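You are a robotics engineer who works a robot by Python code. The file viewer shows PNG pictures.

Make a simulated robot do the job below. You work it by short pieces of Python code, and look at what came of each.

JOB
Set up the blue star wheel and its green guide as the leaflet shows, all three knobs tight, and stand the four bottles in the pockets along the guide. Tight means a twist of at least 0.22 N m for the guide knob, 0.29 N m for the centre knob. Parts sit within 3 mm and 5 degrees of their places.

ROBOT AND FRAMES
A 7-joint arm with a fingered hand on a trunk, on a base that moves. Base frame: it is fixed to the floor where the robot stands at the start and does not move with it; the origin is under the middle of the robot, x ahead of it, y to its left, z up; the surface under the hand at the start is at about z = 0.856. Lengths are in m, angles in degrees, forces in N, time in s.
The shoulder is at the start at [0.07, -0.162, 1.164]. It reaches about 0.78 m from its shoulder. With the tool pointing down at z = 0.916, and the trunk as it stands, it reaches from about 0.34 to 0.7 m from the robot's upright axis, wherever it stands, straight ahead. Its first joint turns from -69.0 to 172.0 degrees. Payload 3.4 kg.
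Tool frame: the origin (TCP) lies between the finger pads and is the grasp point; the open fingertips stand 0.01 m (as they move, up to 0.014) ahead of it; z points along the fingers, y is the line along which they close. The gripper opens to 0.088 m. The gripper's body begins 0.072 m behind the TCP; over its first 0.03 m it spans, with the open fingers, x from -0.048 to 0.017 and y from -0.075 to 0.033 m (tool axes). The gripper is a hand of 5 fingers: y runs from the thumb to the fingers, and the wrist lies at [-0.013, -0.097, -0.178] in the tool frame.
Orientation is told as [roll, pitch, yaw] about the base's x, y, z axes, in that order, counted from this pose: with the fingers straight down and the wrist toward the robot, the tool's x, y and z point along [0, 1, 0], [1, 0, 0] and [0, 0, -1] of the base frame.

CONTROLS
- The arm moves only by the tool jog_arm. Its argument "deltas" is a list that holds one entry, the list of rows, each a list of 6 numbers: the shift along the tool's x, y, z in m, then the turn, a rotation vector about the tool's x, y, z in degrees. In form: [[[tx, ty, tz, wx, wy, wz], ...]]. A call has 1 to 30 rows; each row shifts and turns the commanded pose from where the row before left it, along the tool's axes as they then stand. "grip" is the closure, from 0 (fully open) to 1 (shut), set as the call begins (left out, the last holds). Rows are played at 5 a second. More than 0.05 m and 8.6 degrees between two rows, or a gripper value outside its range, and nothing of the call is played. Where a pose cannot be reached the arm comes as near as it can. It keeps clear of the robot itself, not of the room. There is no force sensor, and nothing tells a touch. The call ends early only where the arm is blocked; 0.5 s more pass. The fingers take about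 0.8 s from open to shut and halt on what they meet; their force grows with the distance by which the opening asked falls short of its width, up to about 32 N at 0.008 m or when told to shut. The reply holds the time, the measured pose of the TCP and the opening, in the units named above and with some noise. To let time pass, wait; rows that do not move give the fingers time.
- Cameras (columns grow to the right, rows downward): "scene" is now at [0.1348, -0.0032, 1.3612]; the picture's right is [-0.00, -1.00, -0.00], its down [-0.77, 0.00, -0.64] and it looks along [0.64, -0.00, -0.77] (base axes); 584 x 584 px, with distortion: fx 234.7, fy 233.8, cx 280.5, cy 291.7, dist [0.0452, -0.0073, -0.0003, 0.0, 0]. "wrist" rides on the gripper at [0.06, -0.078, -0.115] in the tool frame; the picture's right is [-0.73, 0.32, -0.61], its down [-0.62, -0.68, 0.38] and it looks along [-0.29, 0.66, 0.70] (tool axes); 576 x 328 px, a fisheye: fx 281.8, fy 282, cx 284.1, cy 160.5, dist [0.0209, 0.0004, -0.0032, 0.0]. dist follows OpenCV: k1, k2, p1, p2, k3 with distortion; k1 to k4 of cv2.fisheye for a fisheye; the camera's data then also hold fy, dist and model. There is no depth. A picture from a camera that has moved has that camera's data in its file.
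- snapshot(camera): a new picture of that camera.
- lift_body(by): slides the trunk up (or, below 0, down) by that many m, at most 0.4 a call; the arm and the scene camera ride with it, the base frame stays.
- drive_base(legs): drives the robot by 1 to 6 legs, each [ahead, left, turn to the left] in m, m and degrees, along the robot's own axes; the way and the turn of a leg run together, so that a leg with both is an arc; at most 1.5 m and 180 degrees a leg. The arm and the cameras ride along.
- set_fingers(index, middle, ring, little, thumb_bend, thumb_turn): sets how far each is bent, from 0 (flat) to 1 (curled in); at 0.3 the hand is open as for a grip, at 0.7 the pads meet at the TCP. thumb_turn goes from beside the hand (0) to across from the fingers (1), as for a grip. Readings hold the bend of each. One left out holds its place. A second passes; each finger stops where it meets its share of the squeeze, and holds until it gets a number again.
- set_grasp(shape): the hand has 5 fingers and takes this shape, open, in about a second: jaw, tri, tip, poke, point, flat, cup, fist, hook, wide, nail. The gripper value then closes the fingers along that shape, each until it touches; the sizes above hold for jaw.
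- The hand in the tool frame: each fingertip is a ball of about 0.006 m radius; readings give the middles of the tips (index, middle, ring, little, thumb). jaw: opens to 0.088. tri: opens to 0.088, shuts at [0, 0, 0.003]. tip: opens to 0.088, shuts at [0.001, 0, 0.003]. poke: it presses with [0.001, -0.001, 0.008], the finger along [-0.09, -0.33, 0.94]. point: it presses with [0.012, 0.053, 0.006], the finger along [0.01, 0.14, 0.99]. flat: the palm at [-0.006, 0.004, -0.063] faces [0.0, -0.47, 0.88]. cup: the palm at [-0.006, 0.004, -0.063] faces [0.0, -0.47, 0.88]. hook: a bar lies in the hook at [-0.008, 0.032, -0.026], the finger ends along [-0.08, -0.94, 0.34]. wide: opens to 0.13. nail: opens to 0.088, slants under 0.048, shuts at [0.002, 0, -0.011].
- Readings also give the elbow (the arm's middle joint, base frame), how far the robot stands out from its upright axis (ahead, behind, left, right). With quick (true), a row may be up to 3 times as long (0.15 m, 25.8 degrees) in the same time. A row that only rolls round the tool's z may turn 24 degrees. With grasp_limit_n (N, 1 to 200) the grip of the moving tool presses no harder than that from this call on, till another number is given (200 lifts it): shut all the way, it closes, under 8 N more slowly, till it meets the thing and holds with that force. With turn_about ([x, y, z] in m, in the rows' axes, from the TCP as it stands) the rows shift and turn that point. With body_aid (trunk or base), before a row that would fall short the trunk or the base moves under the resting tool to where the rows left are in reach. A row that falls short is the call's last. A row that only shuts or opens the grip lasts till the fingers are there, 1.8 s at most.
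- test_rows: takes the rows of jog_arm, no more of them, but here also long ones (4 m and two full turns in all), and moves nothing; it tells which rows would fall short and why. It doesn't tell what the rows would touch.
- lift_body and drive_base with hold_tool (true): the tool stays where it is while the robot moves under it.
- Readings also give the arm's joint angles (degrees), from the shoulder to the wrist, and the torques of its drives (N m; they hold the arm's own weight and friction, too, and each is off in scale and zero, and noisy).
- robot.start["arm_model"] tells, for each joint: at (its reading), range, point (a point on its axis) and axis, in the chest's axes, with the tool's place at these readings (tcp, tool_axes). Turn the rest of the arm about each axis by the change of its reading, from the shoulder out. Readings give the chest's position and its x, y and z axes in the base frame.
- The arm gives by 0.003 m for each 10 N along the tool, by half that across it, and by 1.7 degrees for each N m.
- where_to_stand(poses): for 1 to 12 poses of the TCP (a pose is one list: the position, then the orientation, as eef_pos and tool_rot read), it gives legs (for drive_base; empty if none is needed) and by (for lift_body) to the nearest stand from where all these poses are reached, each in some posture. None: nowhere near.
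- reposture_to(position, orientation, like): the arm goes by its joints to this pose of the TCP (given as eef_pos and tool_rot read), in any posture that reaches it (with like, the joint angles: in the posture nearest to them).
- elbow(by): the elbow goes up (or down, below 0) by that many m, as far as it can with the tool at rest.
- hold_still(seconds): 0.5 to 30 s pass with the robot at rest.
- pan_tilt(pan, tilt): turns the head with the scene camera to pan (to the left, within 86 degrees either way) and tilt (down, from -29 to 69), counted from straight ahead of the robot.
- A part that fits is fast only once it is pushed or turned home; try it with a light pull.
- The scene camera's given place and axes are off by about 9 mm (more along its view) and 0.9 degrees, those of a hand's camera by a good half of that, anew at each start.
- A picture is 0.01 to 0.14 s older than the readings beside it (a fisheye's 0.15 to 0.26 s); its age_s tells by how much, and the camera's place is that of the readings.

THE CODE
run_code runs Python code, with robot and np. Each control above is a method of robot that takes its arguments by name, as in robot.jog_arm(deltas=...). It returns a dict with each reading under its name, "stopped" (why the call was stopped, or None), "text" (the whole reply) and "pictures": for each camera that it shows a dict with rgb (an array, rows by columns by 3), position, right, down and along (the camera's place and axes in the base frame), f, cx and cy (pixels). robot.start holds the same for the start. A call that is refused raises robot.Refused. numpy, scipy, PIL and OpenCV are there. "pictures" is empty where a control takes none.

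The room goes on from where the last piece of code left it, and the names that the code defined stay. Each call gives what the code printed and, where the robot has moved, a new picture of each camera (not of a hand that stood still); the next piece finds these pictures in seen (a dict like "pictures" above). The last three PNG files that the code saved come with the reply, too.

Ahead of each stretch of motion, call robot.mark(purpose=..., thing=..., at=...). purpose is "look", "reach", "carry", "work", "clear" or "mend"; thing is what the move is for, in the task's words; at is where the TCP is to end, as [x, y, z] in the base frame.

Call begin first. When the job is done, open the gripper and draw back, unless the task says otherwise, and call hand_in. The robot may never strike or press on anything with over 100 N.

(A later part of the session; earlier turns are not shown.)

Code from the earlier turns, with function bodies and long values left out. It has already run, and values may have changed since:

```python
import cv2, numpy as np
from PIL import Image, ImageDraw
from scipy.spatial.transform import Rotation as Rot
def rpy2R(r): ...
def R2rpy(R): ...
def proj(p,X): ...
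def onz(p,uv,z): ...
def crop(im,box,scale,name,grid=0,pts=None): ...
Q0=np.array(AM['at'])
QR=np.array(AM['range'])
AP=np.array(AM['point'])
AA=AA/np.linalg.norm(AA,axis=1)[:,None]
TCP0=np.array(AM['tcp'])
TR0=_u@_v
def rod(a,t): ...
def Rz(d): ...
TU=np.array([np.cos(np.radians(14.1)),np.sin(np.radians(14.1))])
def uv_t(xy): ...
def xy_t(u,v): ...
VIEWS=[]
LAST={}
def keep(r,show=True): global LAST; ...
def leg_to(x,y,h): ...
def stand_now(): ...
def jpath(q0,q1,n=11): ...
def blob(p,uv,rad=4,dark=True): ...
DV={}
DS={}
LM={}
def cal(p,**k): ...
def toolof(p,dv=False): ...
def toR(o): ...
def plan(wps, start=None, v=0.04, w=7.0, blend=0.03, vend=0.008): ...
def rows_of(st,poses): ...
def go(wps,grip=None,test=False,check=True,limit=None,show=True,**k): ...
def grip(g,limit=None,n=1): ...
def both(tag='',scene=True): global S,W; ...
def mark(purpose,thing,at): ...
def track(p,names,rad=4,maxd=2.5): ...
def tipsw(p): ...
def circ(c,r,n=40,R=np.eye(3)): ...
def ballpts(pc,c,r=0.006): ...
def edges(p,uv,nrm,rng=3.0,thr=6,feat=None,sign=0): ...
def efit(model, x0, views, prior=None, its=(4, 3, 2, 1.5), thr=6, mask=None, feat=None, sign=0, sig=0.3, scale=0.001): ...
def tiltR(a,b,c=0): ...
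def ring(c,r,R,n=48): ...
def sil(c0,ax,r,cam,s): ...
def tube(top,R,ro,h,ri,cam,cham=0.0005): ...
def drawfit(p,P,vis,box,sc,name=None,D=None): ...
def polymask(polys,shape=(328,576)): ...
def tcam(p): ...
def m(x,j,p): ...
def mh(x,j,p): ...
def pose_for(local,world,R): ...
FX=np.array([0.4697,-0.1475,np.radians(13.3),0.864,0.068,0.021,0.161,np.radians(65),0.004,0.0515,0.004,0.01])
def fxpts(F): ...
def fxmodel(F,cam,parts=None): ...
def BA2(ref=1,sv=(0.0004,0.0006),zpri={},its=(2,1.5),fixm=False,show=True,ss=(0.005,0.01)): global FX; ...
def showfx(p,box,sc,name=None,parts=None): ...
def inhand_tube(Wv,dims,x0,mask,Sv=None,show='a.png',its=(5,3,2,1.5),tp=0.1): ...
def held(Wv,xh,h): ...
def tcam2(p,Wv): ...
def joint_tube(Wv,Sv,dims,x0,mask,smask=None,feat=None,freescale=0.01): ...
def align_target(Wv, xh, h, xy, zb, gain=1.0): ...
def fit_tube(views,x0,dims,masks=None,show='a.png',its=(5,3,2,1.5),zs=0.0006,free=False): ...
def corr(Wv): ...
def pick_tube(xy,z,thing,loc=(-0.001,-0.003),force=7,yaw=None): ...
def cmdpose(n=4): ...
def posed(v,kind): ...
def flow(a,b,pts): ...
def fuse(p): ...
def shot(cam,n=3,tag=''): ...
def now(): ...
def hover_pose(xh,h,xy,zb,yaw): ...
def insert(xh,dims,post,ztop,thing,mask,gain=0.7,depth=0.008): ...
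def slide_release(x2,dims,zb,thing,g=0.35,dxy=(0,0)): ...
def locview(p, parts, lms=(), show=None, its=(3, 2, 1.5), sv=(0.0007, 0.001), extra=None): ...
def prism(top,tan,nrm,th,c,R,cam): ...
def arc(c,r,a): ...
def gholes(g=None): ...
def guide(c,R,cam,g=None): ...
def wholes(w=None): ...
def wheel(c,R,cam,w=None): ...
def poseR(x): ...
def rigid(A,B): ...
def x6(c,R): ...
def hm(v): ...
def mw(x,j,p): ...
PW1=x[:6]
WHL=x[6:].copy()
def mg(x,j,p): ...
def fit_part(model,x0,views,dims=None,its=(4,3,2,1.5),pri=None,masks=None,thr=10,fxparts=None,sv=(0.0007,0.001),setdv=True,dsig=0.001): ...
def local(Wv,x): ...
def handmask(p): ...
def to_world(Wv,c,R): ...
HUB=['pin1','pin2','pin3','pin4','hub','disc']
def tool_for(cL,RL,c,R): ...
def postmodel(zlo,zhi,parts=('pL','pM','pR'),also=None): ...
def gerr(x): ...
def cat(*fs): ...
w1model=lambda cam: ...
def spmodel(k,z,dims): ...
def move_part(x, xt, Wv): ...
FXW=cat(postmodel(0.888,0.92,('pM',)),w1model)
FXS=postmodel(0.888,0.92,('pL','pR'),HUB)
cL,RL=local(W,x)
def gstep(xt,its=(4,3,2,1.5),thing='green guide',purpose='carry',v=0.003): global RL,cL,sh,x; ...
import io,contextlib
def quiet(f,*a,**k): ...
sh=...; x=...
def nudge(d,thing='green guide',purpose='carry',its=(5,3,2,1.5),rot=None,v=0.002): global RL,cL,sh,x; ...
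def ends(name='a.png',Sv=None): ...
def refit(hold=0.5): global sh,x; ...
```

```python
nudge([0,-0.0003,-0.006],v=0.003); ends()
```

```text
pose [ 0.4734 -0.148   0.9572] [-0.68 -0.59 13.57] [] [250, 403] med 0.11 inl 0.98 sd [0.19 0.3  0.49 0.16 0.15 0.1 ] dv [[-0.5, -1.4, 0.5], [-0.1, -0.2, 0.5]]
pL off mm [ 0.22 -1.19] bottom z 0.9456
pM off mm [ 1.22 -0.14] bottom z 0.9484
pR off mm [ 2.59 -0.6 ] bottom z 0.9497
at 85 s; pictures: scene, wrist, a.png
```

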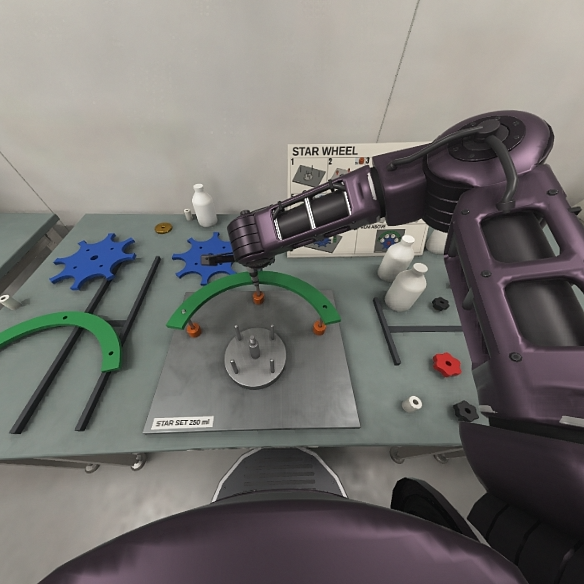

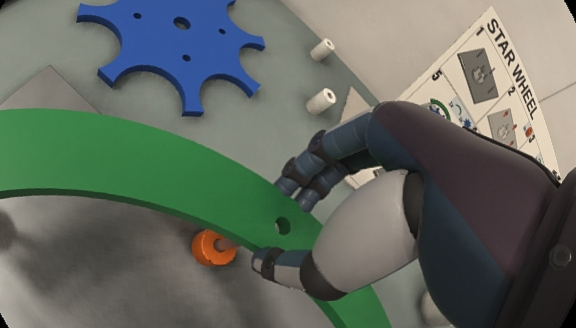

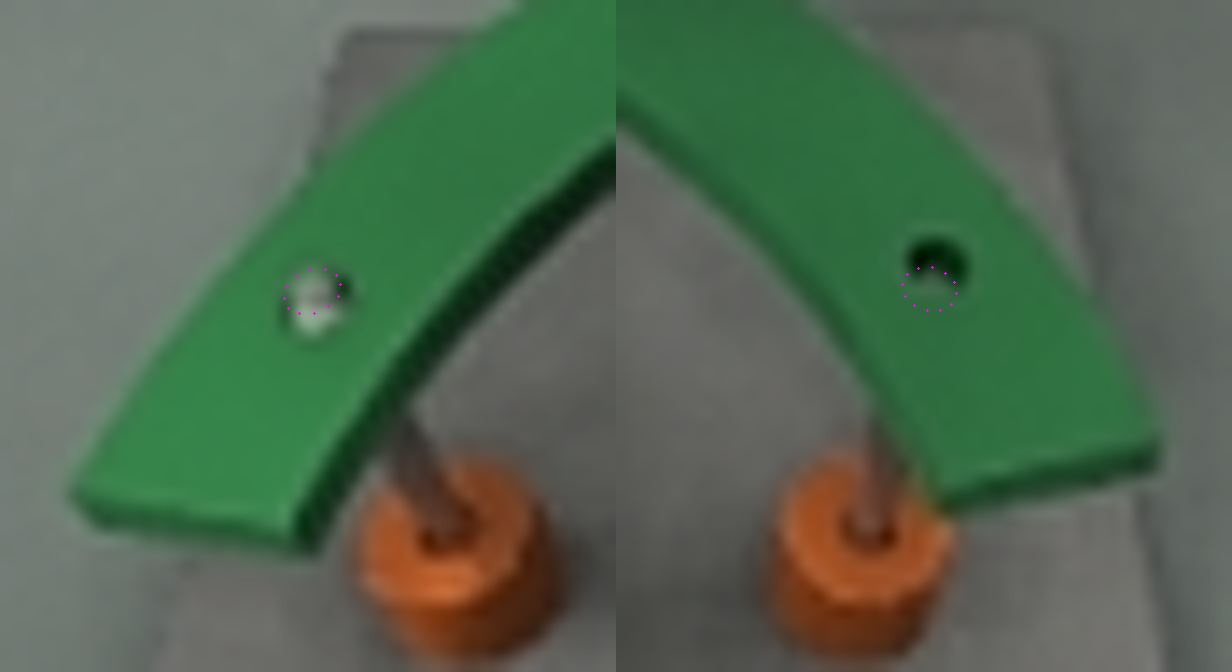

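```python
refit(); ends()
def holeray(Sv,k,zs=(0.9665,0.963,0.96)):
    ps=cal(Sv); u=blob(Sv,proj(ps,x[:3]+poseR(x)@gholes()[{'pL':0,'pR':2}[k]])[0],4)
    print(k,u.round(2),[(z,((onz(ps,u,z)[:2]-fxpts(FX)[k])*1000).round(1)) for z in zs])
holeray(S,'pR'); sh(1,(150,255,360,345),6,'b.png'); sh(0,(0,60,400,328),3,'c.png')
```

```text
pose [ 0.473  -0.1476  0.9575] [-0.98 -0.37 13.4 ] [] [229, 400] med 0.10 inl 0.98 sd [0.21 0.25 0.4  0.13 0.14 0.09] dv [[-0.5, -0.6, -0.3], [-0.1, -0.1, 0.0]]
pL off mm [ 0.18 -1.02] bottom z 0.9450
pM off mm [ 0.83 -0.32] bottom z 0.9479
pR off mm [ 1.72 -0.61] bottom z 0.9503
pR [324.26 306.14] [(0.9665, array([-2.4,  0.5])), (0.963, array([0.2, 0.3])), (0.96, array([2.4, 0. ]))]
at 86 s; pictures: scene, wrist, a.png, b.png, c.png
```

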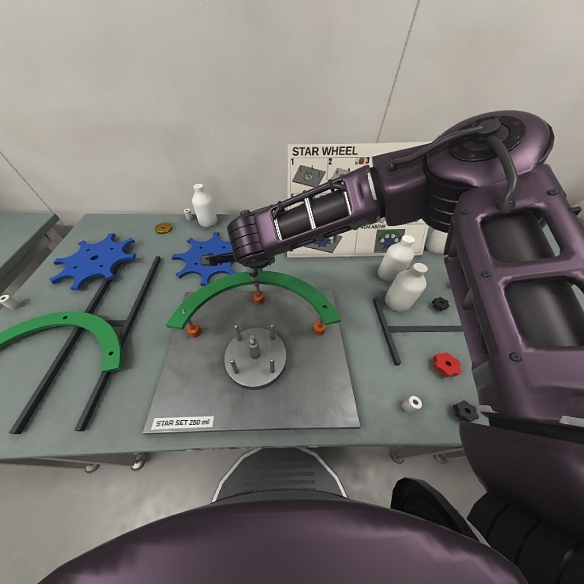

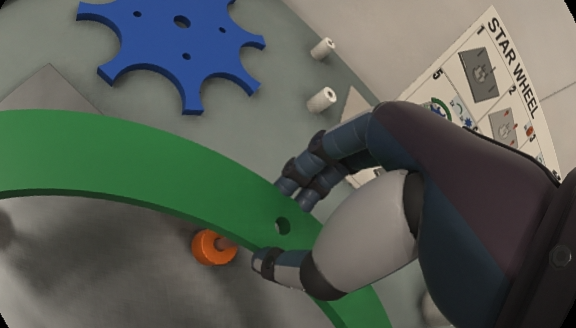

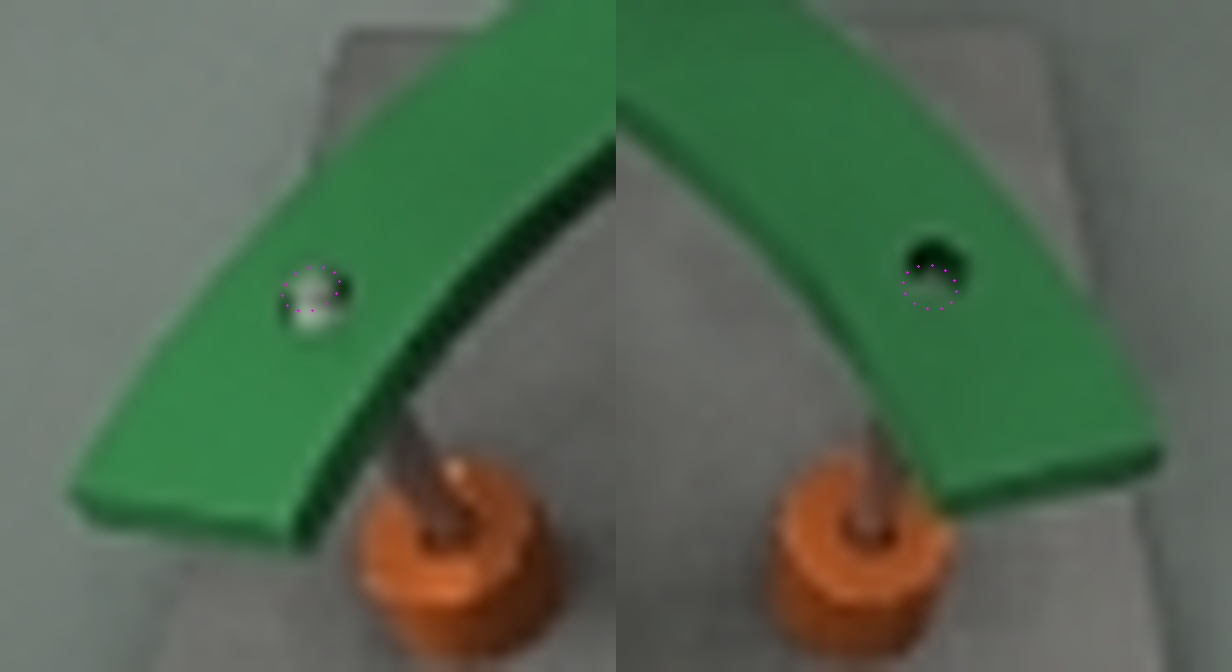

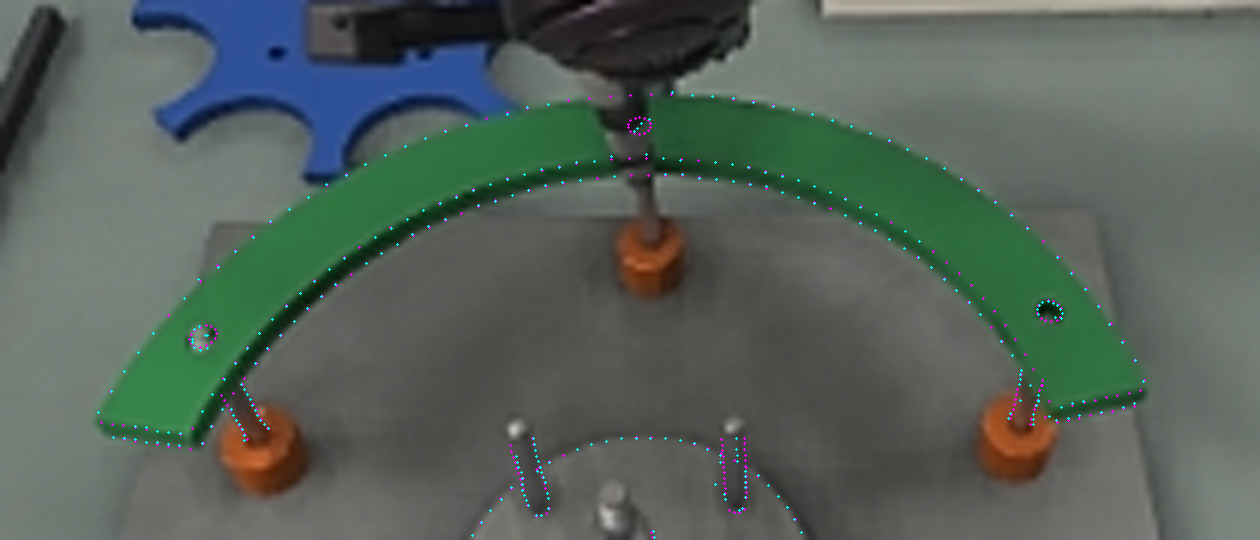

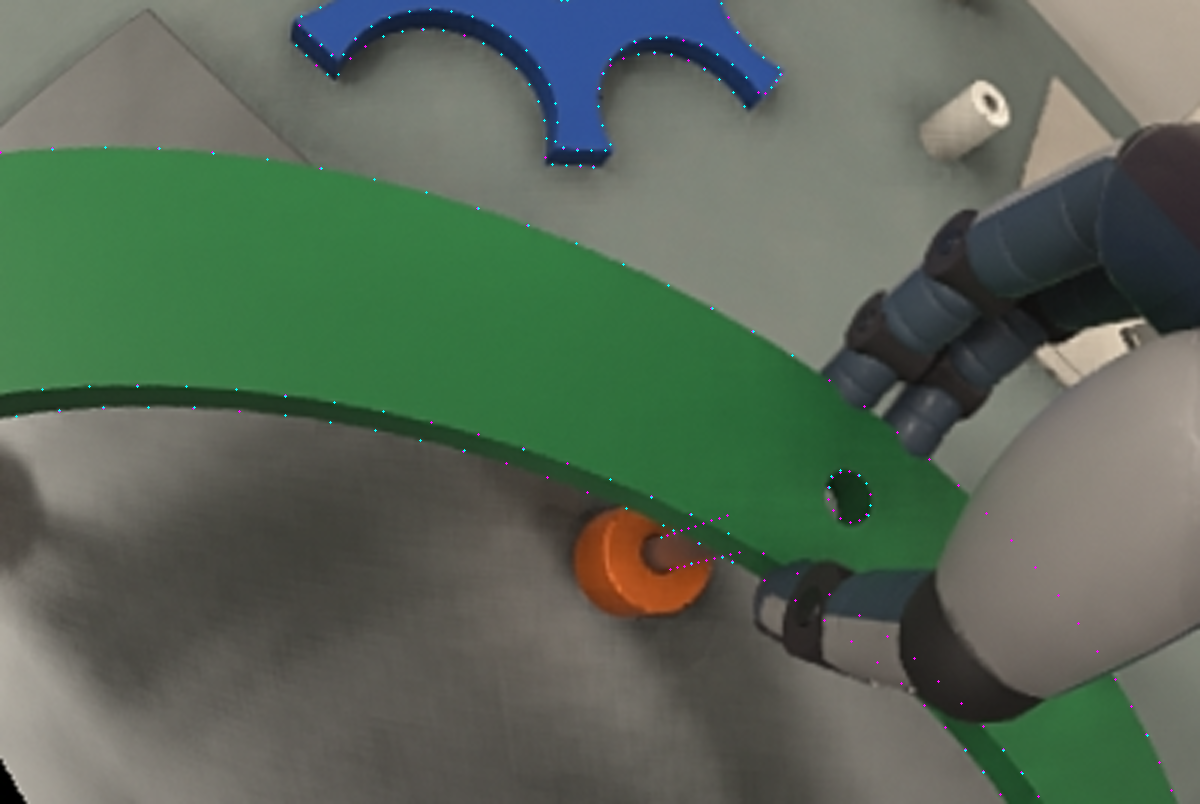

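```python
nudge([-0.0006,0.0003,-0.011],v=0.004); ends(); sh(0,(200,140,380,310),5,'b.png')
```

```text
pose [ 0.4728 -0.1459  0.9452] [-2.25 -0.75 13.22] [] [225, 386] med 0.10 inl 0.97 sd [0.21 0.26 0.42 0.13 0.15 0.09] dv [[-0.0, -0.2, -0.0], [-0.1, -0.1, 0.0]]
pL off mm [0.57 0.33] bottom z 0.9294
pM off mm [0.82 0.74] bottom z 0.9358
pR off mm [1.16 0.72] bottom z 0.9415
at 87 s; pictures: scene, wrist, a.png, b.png
```

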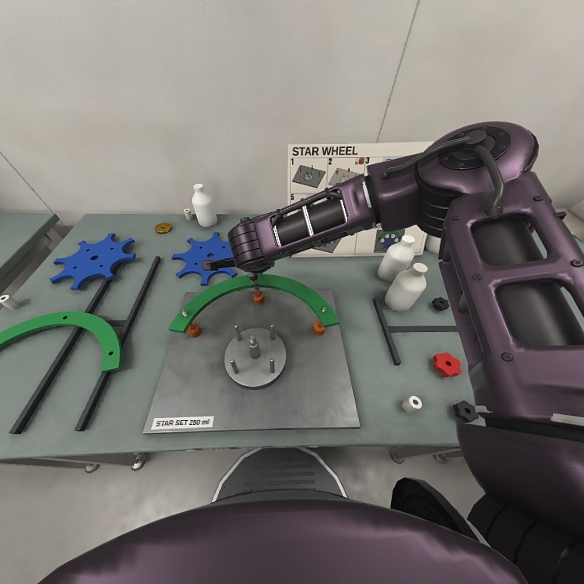

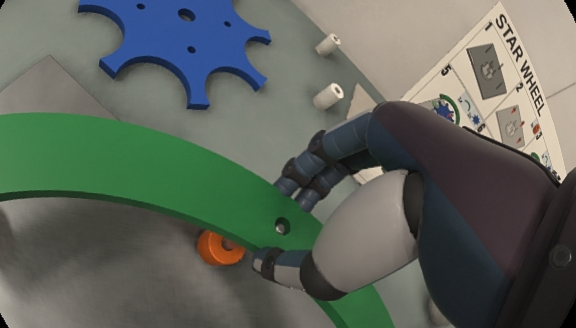

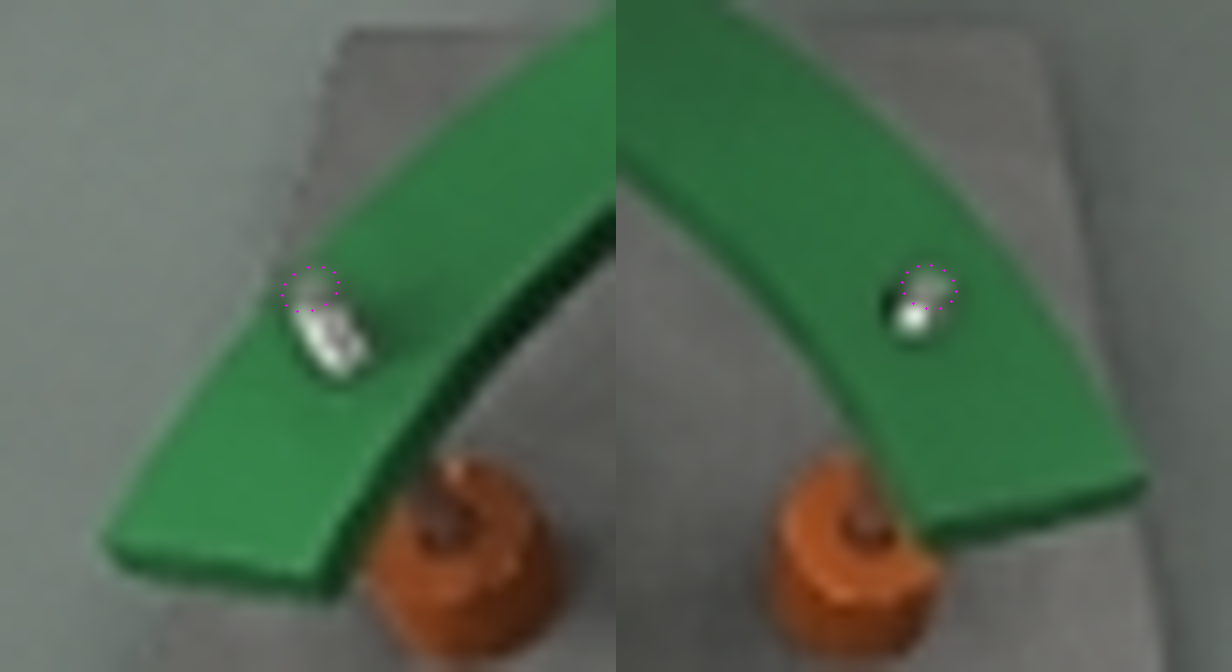

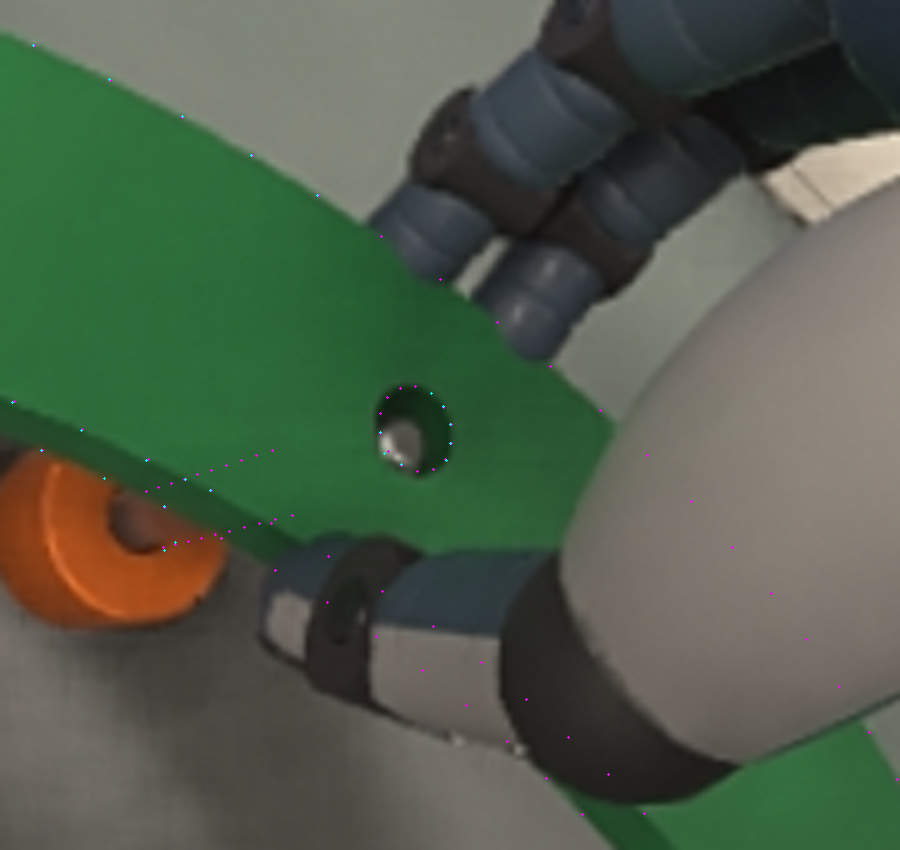

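```python
FXW=w1model; FXS=HUB
nudge([-0.0008,-0.0005,-0.047],v=0.008,rot=np.r_[TU,0]*1.3,its=(8,5,3,2,1.5)); sh(1,(150,255,360,375),6,'a.png')
```

```text
pose [ 0.4719 -0.147   0.8999] [ 1.09  0.45 12.97] [] [158, 385] med 0.10 inl 0.97 sd [0.22 0.24 0.49 0.12 0.15 0.08] dv [[-0.3, -0.8, 0.4], [-0.1, -0.1, 0.2]]
pL off mm [ 0.2  -0.23] bottom z 0.8927
pM off mm [-0.07 -0.46] bottom z 0.8894
pR off mm [-0.43 -0.31] bottom z 0.8867
at 89 s; pictures: scene, wrist, a.png
```

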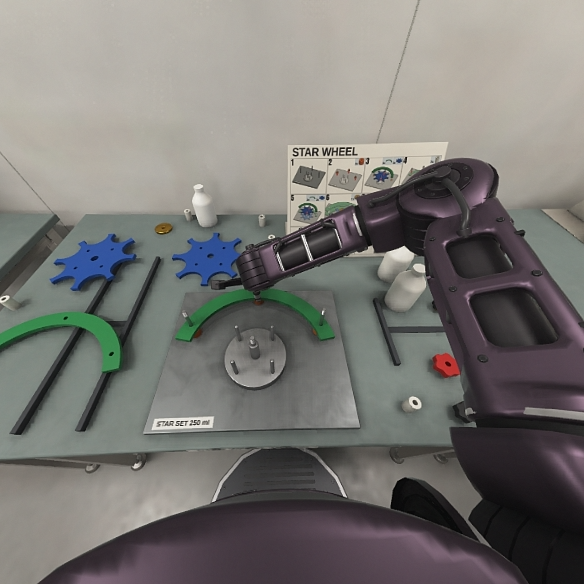

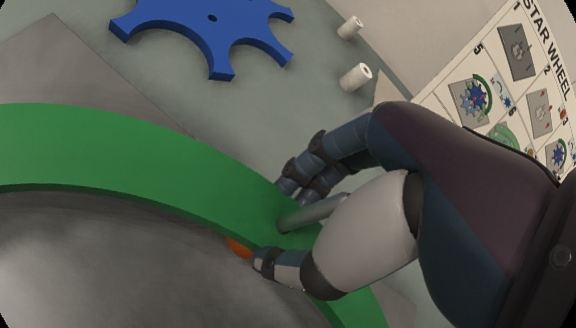

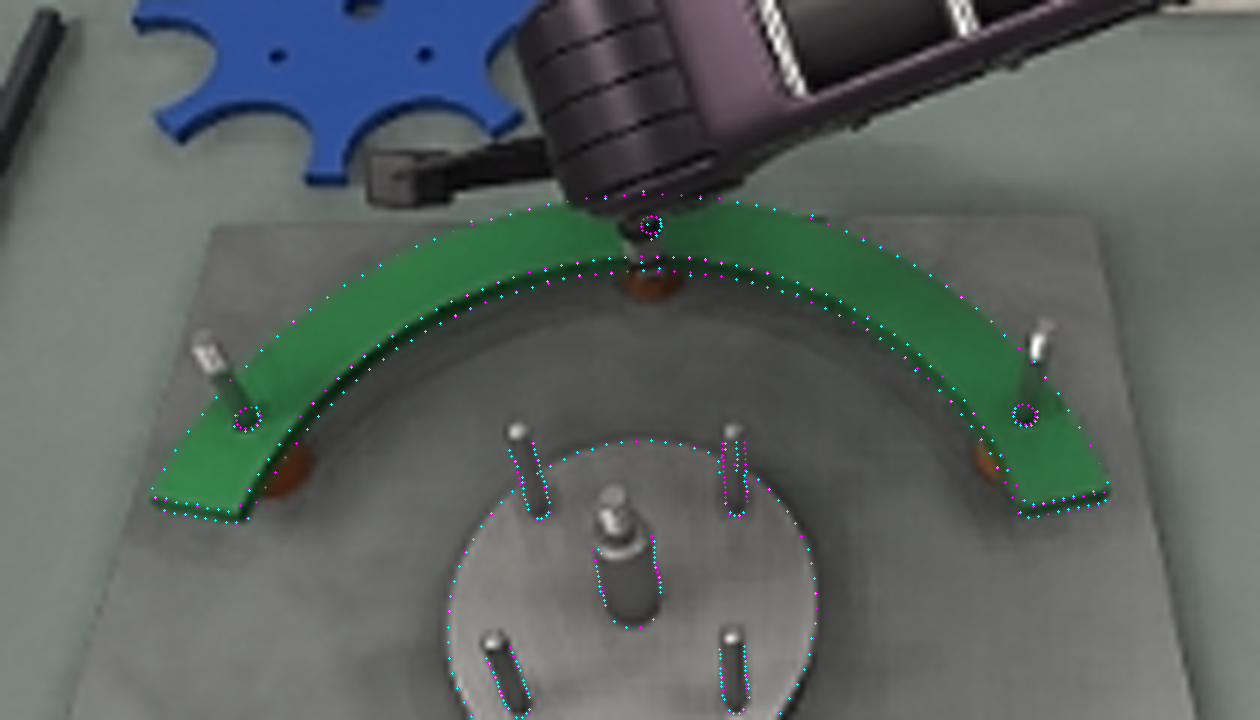

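```python
p,R=now(); tg=p+[0,0,-0.003]; mark('carry','green guide',tg); go([(tg,R)],v=0.003,show=False)
mark('clear','green guide',tg); grip(0.3); both('g1_rel')
x,sh=fit_part(guide,np.r_[FX[:2],0.8955,0,0,FX[2]],[W,S],fxparts=[FXW,FXS],its=(5,3,2,1.5)); gerr(x); PG1=x.copy()
libA=r'''
SH0=AP[1].copy(); WR0=AP[5].copy()
def pk1(k,p,q):
    p=p-k*(k@p); q=q-k*(k@q); return np.arctan2(k@np.cross(p,q),p@q)
def pk2(k1,k2,p,q):
    c=k1@k2; a=(c*(k2@p)-k1@q)/(c*c-1); b=(c*(k1@q)-k2@p)/(c*c-1); n=np.cross(k1,k2); g=(p@p-a*a-b*b-2*a*b*c)/(n@n)
    if g<0: return []
    return [(pk1(k1,z,q),pk1(k2,p,z)) for z in (a*k1+b*k2+s*np.sqrt(g)*n for s in (1,-1))]
def euler3(k,R):
    out=[]
    for t1,t2 in pk2(k[0],k[1],k[2],R@k[2]):
        Q=(rod(k[0],t1)@rod(k[1],t2)).T@R; p=np.cross(k[2],k[1]); out.append(np.array([t1,t2,pk1(k[2],p,Q@p)]))
    return out
_q4=np.arange(2,144.1,0.5); _W=np.array([AP[3]+rod(AA[3],np.radians(a-Q0[3]))@(WR0-AP[3])-SH0 for a in _q4]); _D=np.linalg.norm(_W,axis=1); _i0=_D.argmax()
def wrap(a): return (a+180)%360-180
def ikall(pos,R,stand,n=36):
    Rb=Rz(stand[2]); p=Rb.T@(np.array(pos)-[stand[0],stand[1],stand[3]]); Rt=Rb.T@toR(R)@TR0.T
    w=p+Rt@(WR0-TCP0)-SH0; d=np.linalg.norm(w)
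    if d>_D[_i0] or d<_D[-1]: return []
    q4=np.interp(-d,-_D[_i0:],_q4[_i0:]); R4=rod(AA[3],np.radians(q4-Q0[3])); w0=AP[3]+R4@(WR0-AP[3])-SH0
    A=Rot.align_vectors([w],[w0])[0].as_matrix(); out=[]
    for s in np.linspace(0,2*np.pi,n,endpoint=False):
        Rs=rod(w/d,s)@A
        for a in euler3(AA[:3],Rs):
            qa=wrap(np.degrees(a)+Q0[:3])
            if (qa<QR[:3,0]).any() or (qa>QR[:3,1]).any() or qa[0]<20: continue
            for b in euler3(AA[4:],(Rs@R4).T@Rt):
                q=np.r_[qa,q4,wrap(np.degrees(b)+Q0[4:])]
                if q[5]>0: continue
                m=min((q-QR[:,0]).min(),(QR[:,1]-q).min()); el=Rb@(SH0+Rs@(AP[3]-SH0))+[stand[0],stand[1],stand[3]]
                if m>0: out.append((m,q,el))
    return sorted(out,key=lambda t:-t[0])
def marg(pos,R,stand):
    o=ikall(pos,R,stand); return int(o[0][0]) if o else -1
def st_t(u,v,h,z=1.164): return (*xy_t(u,v),h,z)
'''
open('libA.py','w').write(libA); exec(libA)
print(LAST['joint angles'],ikall(*now(),stand_now())[:2],uv_t(LAST['robot x, y, heading']))
for k in ('plNL','plNR','w4','w7','w6','w5','washer'): print(k,LM[k],uv_t(LM[k]))
for uv in [(60,458),(300,453),(550,446)]: print('edge',uv_t(onz(cal(VIEWS[41]),uv,0.853)))
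crop(VIEWS[41]['rgb'],(0,420,584,520),2,'a.png',grid=20)
```

```text
grip 0.3 w 0.0595 tips [[0.0076, 0.0367, 0.0034], [-0.0081, 0.0374, 0.0038], [-0.0212, -0.006, -0.0467], [-0.0307, -0.0073, -0.0536], [0.0001, -0.0368, 0.0013]] bend [0.42, 0.42, 0.95, 0.98, 0.44, 0.99] None
views W 81 S 82
pose [ 0.472  -0.147   0.8961] [-0.01  0.31 13.17] [] [166, 374] med 0.10 inl 0.97 sd [0.22 0.24 0.47 0.11 0.15 0.09] dv [[0.1, -0.9, -0.8], [-0.1, -0.1, 0.0]]
pL off mm [-0.3  -0.27] bottom z 0.8858
pM off mm [-0.12 -0.09] bottom z 0.8852
pR off mm [ 0.12 -0.18] bottom z 0.8855
[98.9, 11.3, -120.1, 103.4, 52.1, -65.7, 108.5] [(np.float64(18.783260740444376), array([ 104.8839,    7.9353, -128.2167,  103.6325,   54.5032,  -58.5797,  114.0157]), array([ 0.5555, -0.3555,  1.2303])), (np.float64(15.689872063299518), array([  98.8105,   12.012 , -120.2586,  103.6325,   51.7731,  -65.3101,  108.3041]), array([ 0.5627, -0.3741,  1.2009]))] [-0.1997 -0.6864]
plNL [0.2981 0.0163 0.8592] [ 0.0148 -0.449 ]
plNR [ 0.3874 -0.37    0.8624] [ 0.0074 -0.8454]
w4 [0.4907 0.4913 0.8853] [ 0.3174 -0.0352]
w7 [0.9438 0.2381 0.8862] [ 0.6952 -0.3911]
w6 [ 0.9677 -0.0278  0.887 ] [ 0.6535 -0.6548]
w5 [ 0.8674 -0.0872  0.8862] [ 0.5418 -0.688 ]
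washer [0.8698 0.2995 0.8571] [ 0.6384 -0.3135]
edge [-0.0152 -0.3196]
edge [-0.0293 -0.7334]
edge [-0.0275 -1.1732]
at 91 s; pictures: scene, wrist, a.png
```

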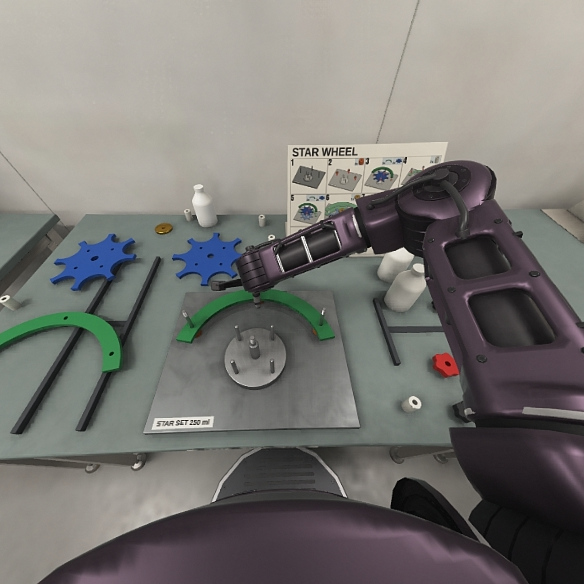

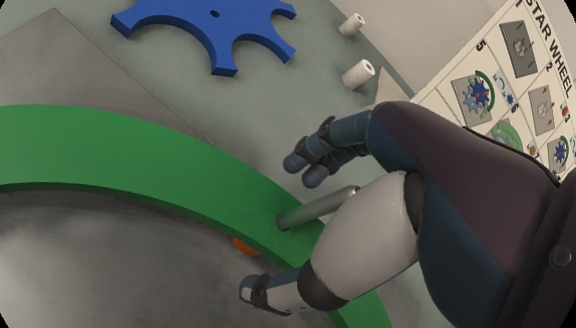

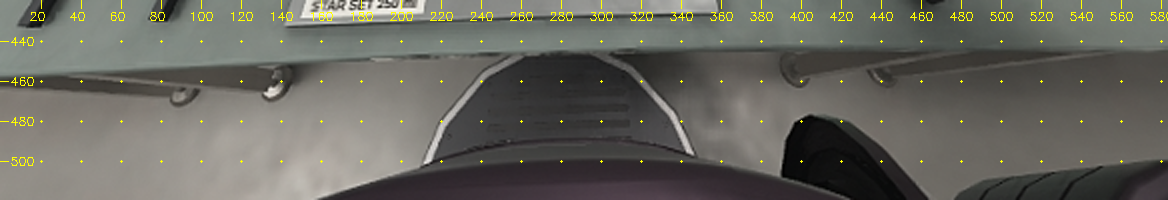

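```python
TA=np.degrees(FX[2]); TU=np.array([np.cos(FX[2]),np.sin(FX[2])]); TV=np.array([-TU[1],TU[0]])
e=onz(cal(VIEWS[41]),(300,446.5),0.853)[:2]; TO=FX[:2]-TU*((FX[:2]-e)@TU); print(TO,uv_t(LAST['robot x, y, heading']),[uv_t(onz(cal(VIEWS[41]),uv,0.853)) for uv in [(20,457),(550,444)]])
for k in ('w1','w2','w3','w4','w5','w6','w7','washer','k1','k2','red','b1','b2'): print(k,uv_t(LM[k]).round(3),end='; ')
print(uv_t(FX[:2]),uv_t(PW1[:2]))
def wgrip(c,phi,z):
    return np.r_[np.array(c[:2])+0.0778*np.array([np.cos(np.radians(phi)),np.sin(np.radians(phi))]),z],(0,0,phi+90)
for phi in (TA-112.5,TA-67.5,TA-22.5):
    print('phi',phi)
    for z in (1.11,1.164,1.22):
        for h in (TA,TA+15):
            print('  z',z,'h',round(h),[(v,marg(*wgrip(PW1,phi,0.862),st_t(-0.19,v,h,z)),min(marg(*wgrip(FX,phi,zz),st_t(-0.19,v,h,z)) for zz in (0.893,0.99))) for v in (0.05,0.1,0.15,0.2,0.25,0.3)])
```

```text
[ 0.314  -0.1834] [-0.1807 -0.0431] [array([0.0017, 0.3946]), array([ 0.003, -0.529])]
w1 [ 0.065 -0.302]; w2 [ 0.066 -0.479]; w3 [ 0.368 -0.536]; w4 [0.325 0.617]; w5 [ 0.561 -0.032]; w6 [0.672 0.004]; w7 [0.709 0.268]; washer [0.651 0.344]; k1 [ 0.299 -0.462]; k2 [ 0.052 -0.397]; red [ 0.142 -0.405]; b1 [ 0.418 -0.375]; b2 [ 0.318 -0.366]; [0.1622 0.    ] [0.502  0.1575]
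phi -99.41019790189489
  z 1.11 h 13 [(0.05, 16, -1), (0.1, 21, -1), (0.15, 23, -1), (0.2, 24, -1), (0.25, 25, -1), (0.3, 26, 3)]
  z 1.11 h 28 [(0.05, 15, -1), (0.1, 16, -1), (0.15, 18, -1), (0.2, 20, -1), (0.25, 23, -1), (0.3, 23, 2)]
  z 1.164 h 13 [(0.05, 16, -1), (0.1, 23, -1), (0.15, 24, -1), (0.2, 26, -1), (0.25, 28, -1), (0.3, 31, 2)]
  z 1.164 h 28 [(0.05, 17, -1), (0.1, 18, -1), (0.15, 20, -1), (0.2, 22, -1), (0.25, 25, -1), (0.3, 28, 1)]
  z 1.22 h 13 [(0.05, -1, -1), (0.1, 22, -1), (0.15, 27, -1), (0.2, 29, -1), (0.25, 31, -1), (0.3, 34, 3)]
  z 1.22 h 28 [(0.05, 22, -1), (0.1, 22, -1), (0.15, 22, -1), (0.2, 25, -1), (0.25, 28, -1), (0.3, 31, 2)]
phi -54.41019790189488
  z 1.11 h 13 [(0.05, -1, -1), (0.1, -1, 0), (0.15, -1, 4), (0.2, 17, 10), (0.25, -1, 18), (0.3, -1, 27)]
  z 1.11 h 28 [(0.05, 38, -1), (0.1, 39, -1), (0.15, 39, 0), (0.2, 39, 7), (0.25, 38, 15), (0.3, 39, 22)]
  z 1.164 h 13 [(0.05, -1, -1), (0.1, -1, 0), (0.15, -1, 4), (0.2, -1, 7), (0.25, -1, 17), (0.3, -1, 26)]
  z 1.164 h 28 [(0.05, 37, -1), (0.1, 42, -1), (0.15, 43, -1), (0.2, 42, 6), (0.25, 43, 15), (0.3, 36, 22)]
  z 1.22 h 13 [(0.05, -1, -1), (0.1, -1, 1), (0.15, -1, 5), (0.2, -1, 11), (0.25, -1, 5), (0.3, -1, 27)]
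  z 1.22 h 28 [(0.05, 16, -1), (0.1, 30, -1), (0.15, 34, 0), (0.2, 34, 7), (0.25, 30, 16), (0.3, 11, 25)]
phi -9.410197901894884
  z 1.11 h 13 [(0.05, -1, 22), (0.1, -1, 24), (0.15, -1, 24), (0.2, -1, 21), (0.25, -1, 15), (0.3, -1, 8)]
  z 1.11 h 28 [(0.05, -1, 13), (0.1, -1, 16), (0.15, -1, 20), (0.2, -1, 26), (0.25, -1, 22), (0.3, -1, 16)]
  z 1.164 h 13 [(0.05, -1, 22), (0.1, -1, 23), (0.15, -1, 26), (0.2, -1, 26), (0.25, -1, 19), (0.3, -1, 12)]
  z 1.164 h 28 [(0.05, -1, 13), (0.1, -1, 15), (0.15, -1, 20), (0.2, -1, 26), (0.25, -1, 28), (0.3, -1, 20)]
  z 1.22 h 13 [(0.05, -1, 23), (0.1, -1, 24), (0.15, -1, 27), (0.2, -1, 30), (0.25, -1, 23), (0.3, -1, 23)]
  z 1.22 h 28 [(0.05, -1, 14), (0.1, -1, 16), (0.15, -1, -1), (0.2, -1, 27), (0.25, -1, 29), (0.3, -1, 24)]
at 91 s; pictures: none, as the robot has not moved
```

```python
stA=st_t(-0.181,0.045,TA)
print(marg(*wgrip(PW1,TA-112.5,0.862),stA),marg(*wgrip(PW1,TA-112.5,0.95),stA),[marg(*wgrip(FX,TA-22.5,zz),stA) for zz in (0.893,0.99)],[marg(np.r_[LM['w3'][:2],0.88],(0,0,y),stA) for y in (-45,-30,-15)],[marg(np.r_[LM['w1'][:2],0.88],(0,0,y),stA) for y in (0,30,60,90,105,120)])
p,R=now(); tg=p+[0.0,0,0.11]; mark('clear','green guide',tg); go([(tg,R)],v=0.035)
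mark('reach','blue star wheel',tg+np.r_[0.088*TV,0])
r=keep(robot.drive_base(legs=[leg_to(*stA[:3])])); print(r['robot x, y, heading'])
r=keep(robot.set_grasp(shape='wide')); print(r['fingertips'],r['bend'])
CURSTAND=2; DS[2]=np.zeros(3); both('A1')
```

```text
16 16 [23, 19] [39, 40, 35] [-1, 7, 17, 26, 25, 12]
t 92.8 at [ 0.6322 -0.1078  1.0041] [ 0.72  0.73 13.15] err mm [0.8 1.9 0.3] deg [-0.01 -0.06 -0.05] w 0.0598 
   q [112.2, 14.1, -112.8, 106.1, 68.2, -69.2, 99.4] el [0.5494, -0.3919, 1.2703] tq [11.69, 0.99, 2.88, -1.86, -0.5, 0.06, 0.03]
t 94.3 pos [0.6118, -0.0218, 1.0043] rot [0.7, 0.7, 13.1] w 0.0598 q [112.2, 14.0, -112.9, 106.1, 68.2, -69.1, 99.4] stop None
[0.128, -0.179, 13.4]
t 95.2 pos [0.6104, -0.0225, 1.0039] rot [0.9, 0.7, 13.2] w 0.1285 q [112.2, 14.0, -112.9, 106.1, 68.2, -69.1, 99.4] stop None
[[0.0053, 0.0693, -0.0122], [-0.0094, 0.0687, -0.0095], [-0.0239, 0.065, -0.0108], [-0.0397, 0.0567, -0.0237], [-0.0001, -0.0706, -0.0121]] [0.13, 0.17, 0.18, 0.15, 0.0, 1.0]
views W 83 S 84
at 95 s; pictures: scene, wrist
```

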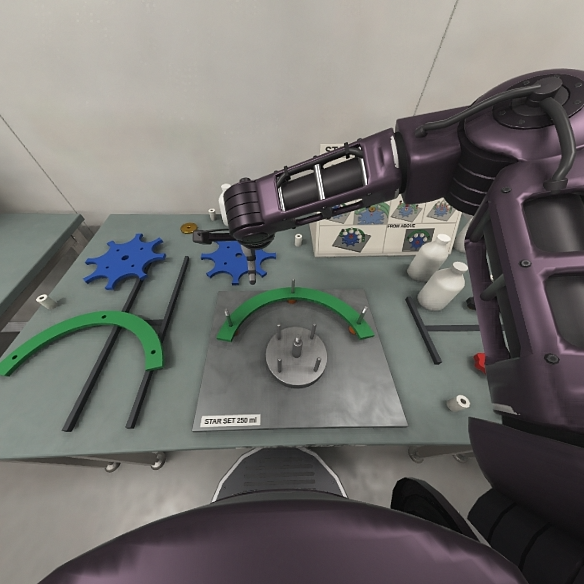

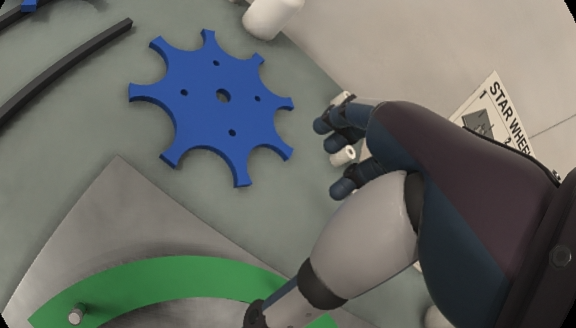

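```python
g1model=lambda cam:guide(PG1[:3],poseR(PG1),cam)
hubmodel=lambda cam:fxmodel(FX,cam,HUB)
def locstand(views,models,lms=(),its=(5,3,2,1.5),show='a.png'):
    n=len(views); pts=[]
    def m(x,j,_):
        q=cal(views[j],dv=x[3+6*j:9+6*j],ds=x[:3]); return (*models[j](q['position']),q)
    def prior(x):
        return np.r_[x[:3]/[0.01,0.01,0.02],(x[3:].reshape(-1,6)/np.array([np.repeat((0.0007,0.001) if v['cam']=='wrist' else (0.0003,0.0005),3) for v in views])).ravel()]
    x,info=efit(m,np.r_[DS[CURSTAND],np.zeros(6*n)],views,prior=prior,its=its,thr=8,mask=[hm(v) for v in views],sig=0.4)
    DS[CURSTAND]=x[:3]
    for j,v in enumerate(views): DV[v['id']]=x[3+6*j:9+6*j]
    print('stand',(x[:3]*[1000,1000,57.3]).round(2),'dv',(x[3:].reshape(-1,6)*np.r_[[1000]*3,[57.3]*3]).round(2).tolist(),[int(d[2].sum()) for d in info['D']],round(info['med'],2),round(info['inl'],2))
    if show:
        P,T,v,q=m(x,0,None); drawfit(q,P,v,(0,150,584,480) if views[0]['cam']=='scene' else (0,0,576,328),2,show,D=info['D'][0])
locstand([S,W],[cat(hubmodel,g1model),cat(w1model,g1model)])
x,sh=fit_part(wheel,PW1,[W,S,VIEWS[81],VIEWS[26]],fxparts=[g1model,cat(hubmodel,g1model),g1model,['pM','pin1','disc']]); print(PW1[:3],np.degrees(PW1[3:]))
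```

```text
stand [-0.2  -0.4   0.01] dv [[-0.03, 0.08, 0.09, -0.01, -0.0, 0.01], [0.18, -0.57, -1.17, 0.0, 0.0, -0.03]] [353, 297] 0.08 0.98
pose [0.7674 0.0837 0.8614] [  0.06   0.01 -31.85] [] [298, 563, 156, 308] med 0.09 inl 0.98 sd [0.15 0.12 0.19 0.05 0.05 0.04] dv [[0.3, -0.6, -1.1], [0.0, 0.1, -0.1], [0.1, -1.0, -0.8], [0.6, -0.4, 0.2]]
[0.7673 0.0837 0.8615] [  0.053   -0.0634 -31.8858]
at 95 s; pictures: a.png
```

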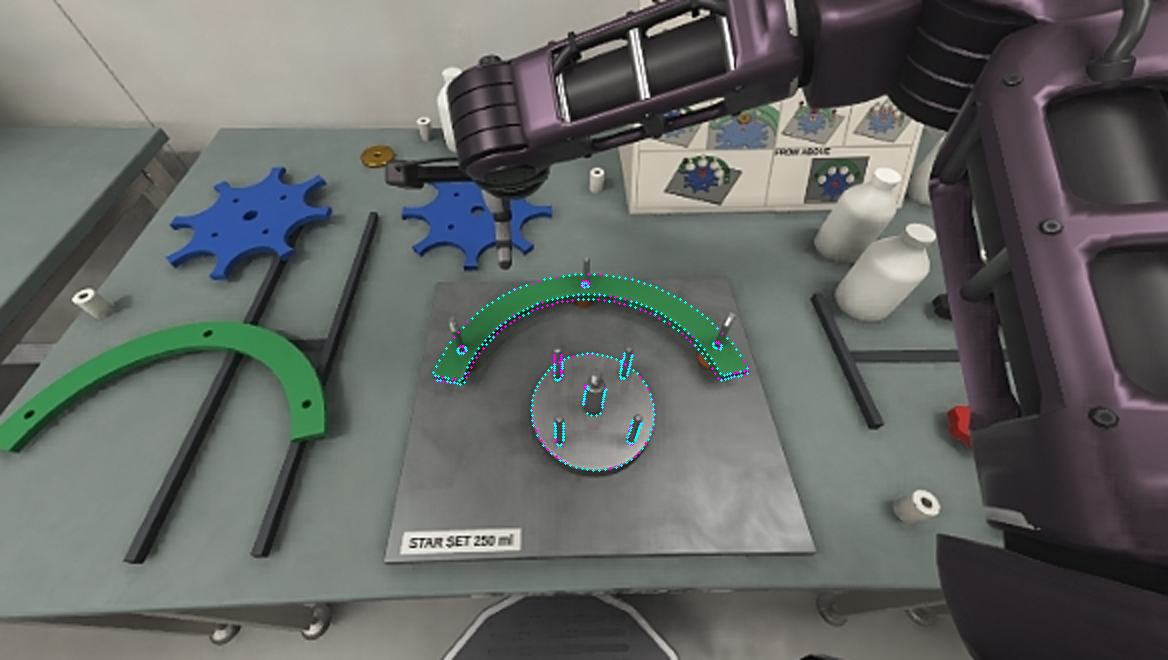

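```python
def wheel_grip(PW,k,ztop_tool=-0.003,roll=4.0,inward=0.0):
    # grip across the two teeth beside pocket k (angle k*45+22.5 in the wheel's frame)
    Rw=poseR(PW); a=k*45+22.5; Rl=rpy2R((0,0,a+95.2))@rod([0,1,0],np.radians(roll))
    mid=(WHL[1]*np.cos(np.pi/4)-inward)*np.array([np.cos(np.radians(a)),np.sin(np.radians(a)),0])
    tl=mid-Rl@np.array([-0.0045,0.0018,ztop_tool])
    return PW[:3]+Rw@tl,Rw@Rl
PW1=x[:6].copy()
tgW,RgW=wheel_grip(PW1,-2); print(tgW,R2rpy(RgW))
mark('reach','blue star wheel',tgW+[0,0,0.04])
go([(tgW+[-0.03,0,0.12],RgW),(tgW+[0,0,0.04],RgW)],grip=0.12,limit=200,v=0.035); both('hover_w1'); print(LAST['fingertips'],LAST['bend'])
x,sh=fit_part(wheel,PW1,[W,S],fxparts=[None,cat(hubmodel,g1model)],pri=lambda x:np.r_[(x[:3]-PW1[:3])/0.0003,(x[3:6]-PW1[3:6])/0.002]); sh(0,(0,0,420,328),3,'a.png')
```

```text
[0.7533 0.0119 0.8587] [ 4.0633  0.0138 -4.1482]
t 97.4 at [0.753  0.0111 0.8961] [ 3.87  0.25 -4.09] err mm [-0.3 -0.8 -2.6] deg [-0.18  0.25  0.06] w 0.1144 
   q [91.7, -1.5, -117.1, 55.0, 68.0, -58.5, 89.7] el [0.5261, -0.2192, 1.1587] tq [14.55, 0.31, 1.89, -1.26, -0.63, 0.25, 0.13]
views W 85 S 86
[[0.0052, 0.0629, -0.0059], [-0.0095, 0.0634, -0.0051], [-0.0229, 0.0643, -0.0075], [-0.0368, 0.0602, -0.0262], [-0.0004, -0.0634, -0.0056]] [0.21, 0.21, 0.19, 0.11, 0.0, 1.0]
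pose [0.7672 0.0839 0.8614] [ -0.01  -0.09 -31.91] [] [178, 590] med 0.10 inl 0.95 sd [0.27 0.23 0.25 0.07 0.07 0.06] dv [[-1.5, 1.1, 3.6], [-0.0, 0.2, 0.0]]
at 97 s; pictures: scene, wrist, a.png
```

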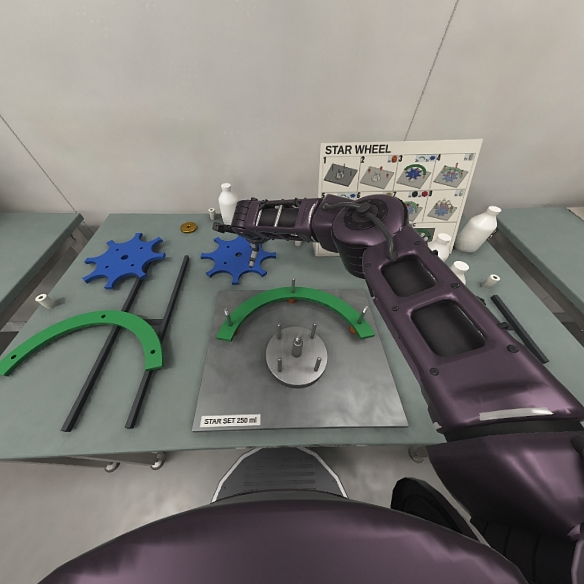

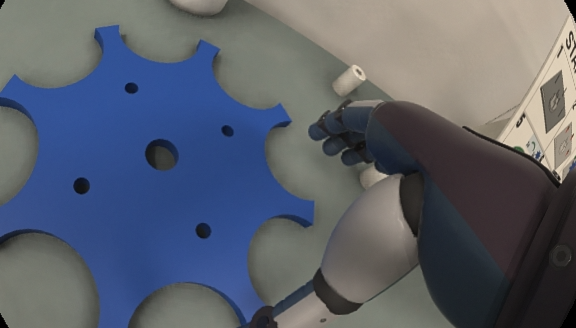

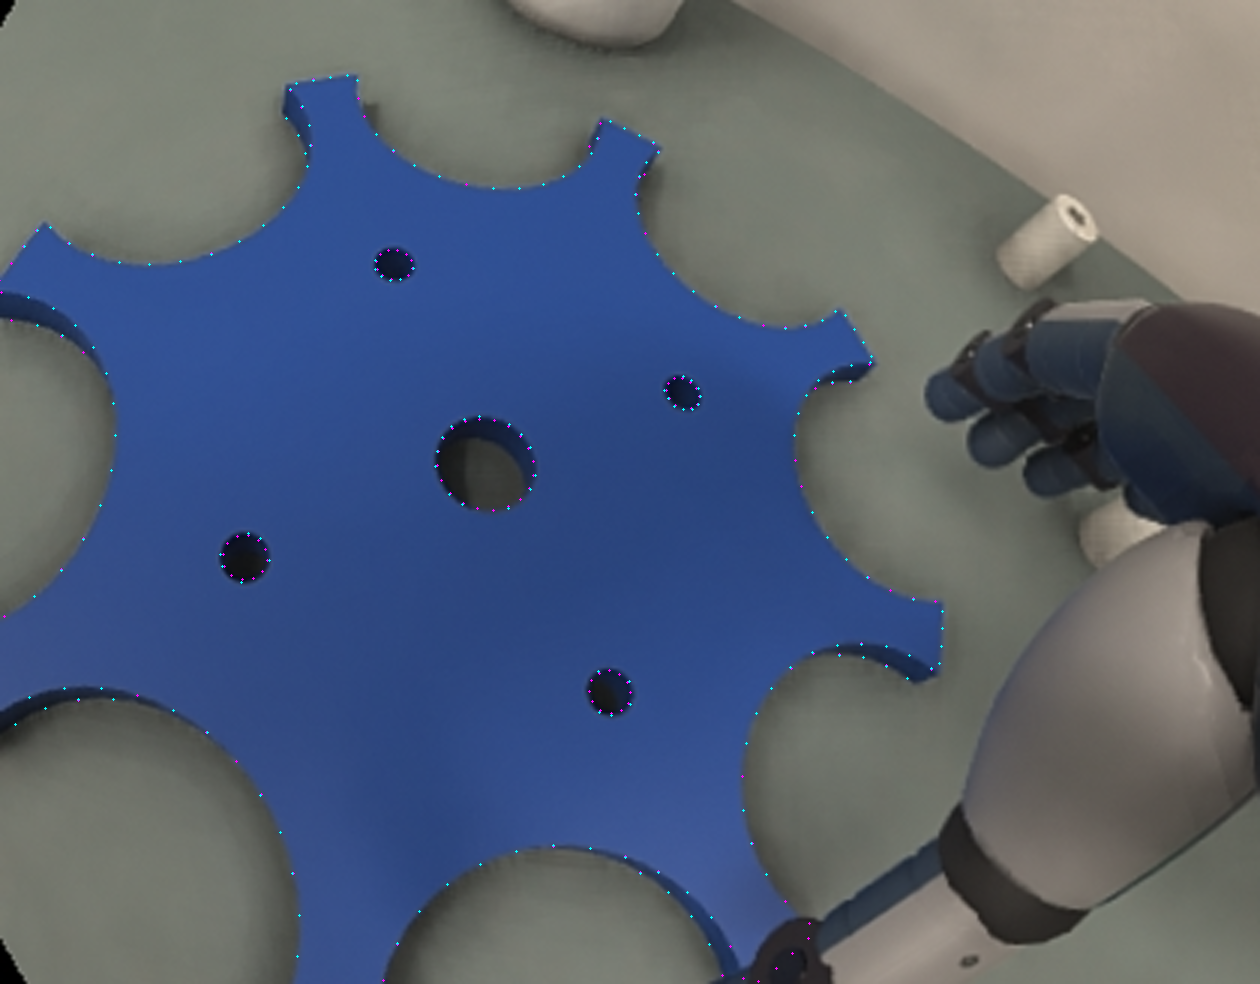

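```python
def to_now(Wv,t,R):
    t1,R1=toolof(Wv,True); t0,R0_=toolof(Wv,False); return np.asarray(t)+(t0-t1),R0_@R1.T@R
PW1=x[:6].copy(); tgW,RgW=wheel_grip(PW1,-2); tg,Rg=to_now(W,tgW,RgW)
mark('reach','blue star wheel',tg); go([(tg+[0,0,0.02],Rg),(tg,Rg)],v=0.015,blend=0.008,vend=0.005); both('at_w1')
DV[W['id']]=DV[W['id']-2].copy()
x,sh=fit_part(wheel,PW1,[W,S],fxparts=[None,cat(hubmodel,g1model)],pri=lambda x:np.r_[(x[:3]-PW1[:3])/0.0002,(x[3:6]-PW1[3:6])/0.002],sv=(0.003,0.003)); sh(0,(0,0,420,328),3,'a.png')
def tips_in(Wv,x): return (tipsw(Wv)-x[:3])@poseR(x)
print('tips in the wheel frame',tips_in(W,x),LAST['fingertips'])
ps=cal(S); P,T,v=wheel(x[:3],poseR(x),ps['position']); crop(S['rgb'],(200,225,300,295),10,'b.png',pts=np.vstack([proj(ps,P[v])]+[ballpts(ps,c) for c in tipsw(W)[[0,2,4]]]))
```

```text
t 98.8 at [0.7547 0.0126 0.8584] [ 4.09 -0.31 -4.1 ] err mm [0.2 1.6 3.2] deg [ 0.1  -0.21  0.14] w 0.1144 
   q [82.6, -2.2, -109.9, 49.1, 57.6, -58.5, 87.9] el [0.5222, -0.2151, 1.1177] tq [14.29, -1.13, 1.86, -0.58, -0.48, 0.21, 0.11]
views W 87 S 88
pose [0.7671 0.084  0.8614] [  0.03  -0.09 -31.9 ] [] [123, 542] med 0.11 inl 0.94 sd [0.19 0.18 0.17 0.09 0.09 0.08] dv [[-0.5, 0.1, 0.1], [-0.1, 0.1, 0.1]]
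tips in the wheel frame [[ 0.0801 -0.034   0.0034]
 [ 0.0873 -0.0467  0.0016]
 [ 0.0944 -0.0582  0.0031]
 [ 0.0979 -0.0736  0.0207]
 [-0.029  -0.0978  0.0025]] [[0.0052, 0.0629, -0.0059], [-0.0095, 0.0634, -0.0051], [-0.0229, 0.0643, -0.0075], [-0.0368, 0.0602, -0.0262], [-0.0004, -0.0634, -0.0056]]
at 99 s; pictures: scene, wrist, a.png, b.png
```

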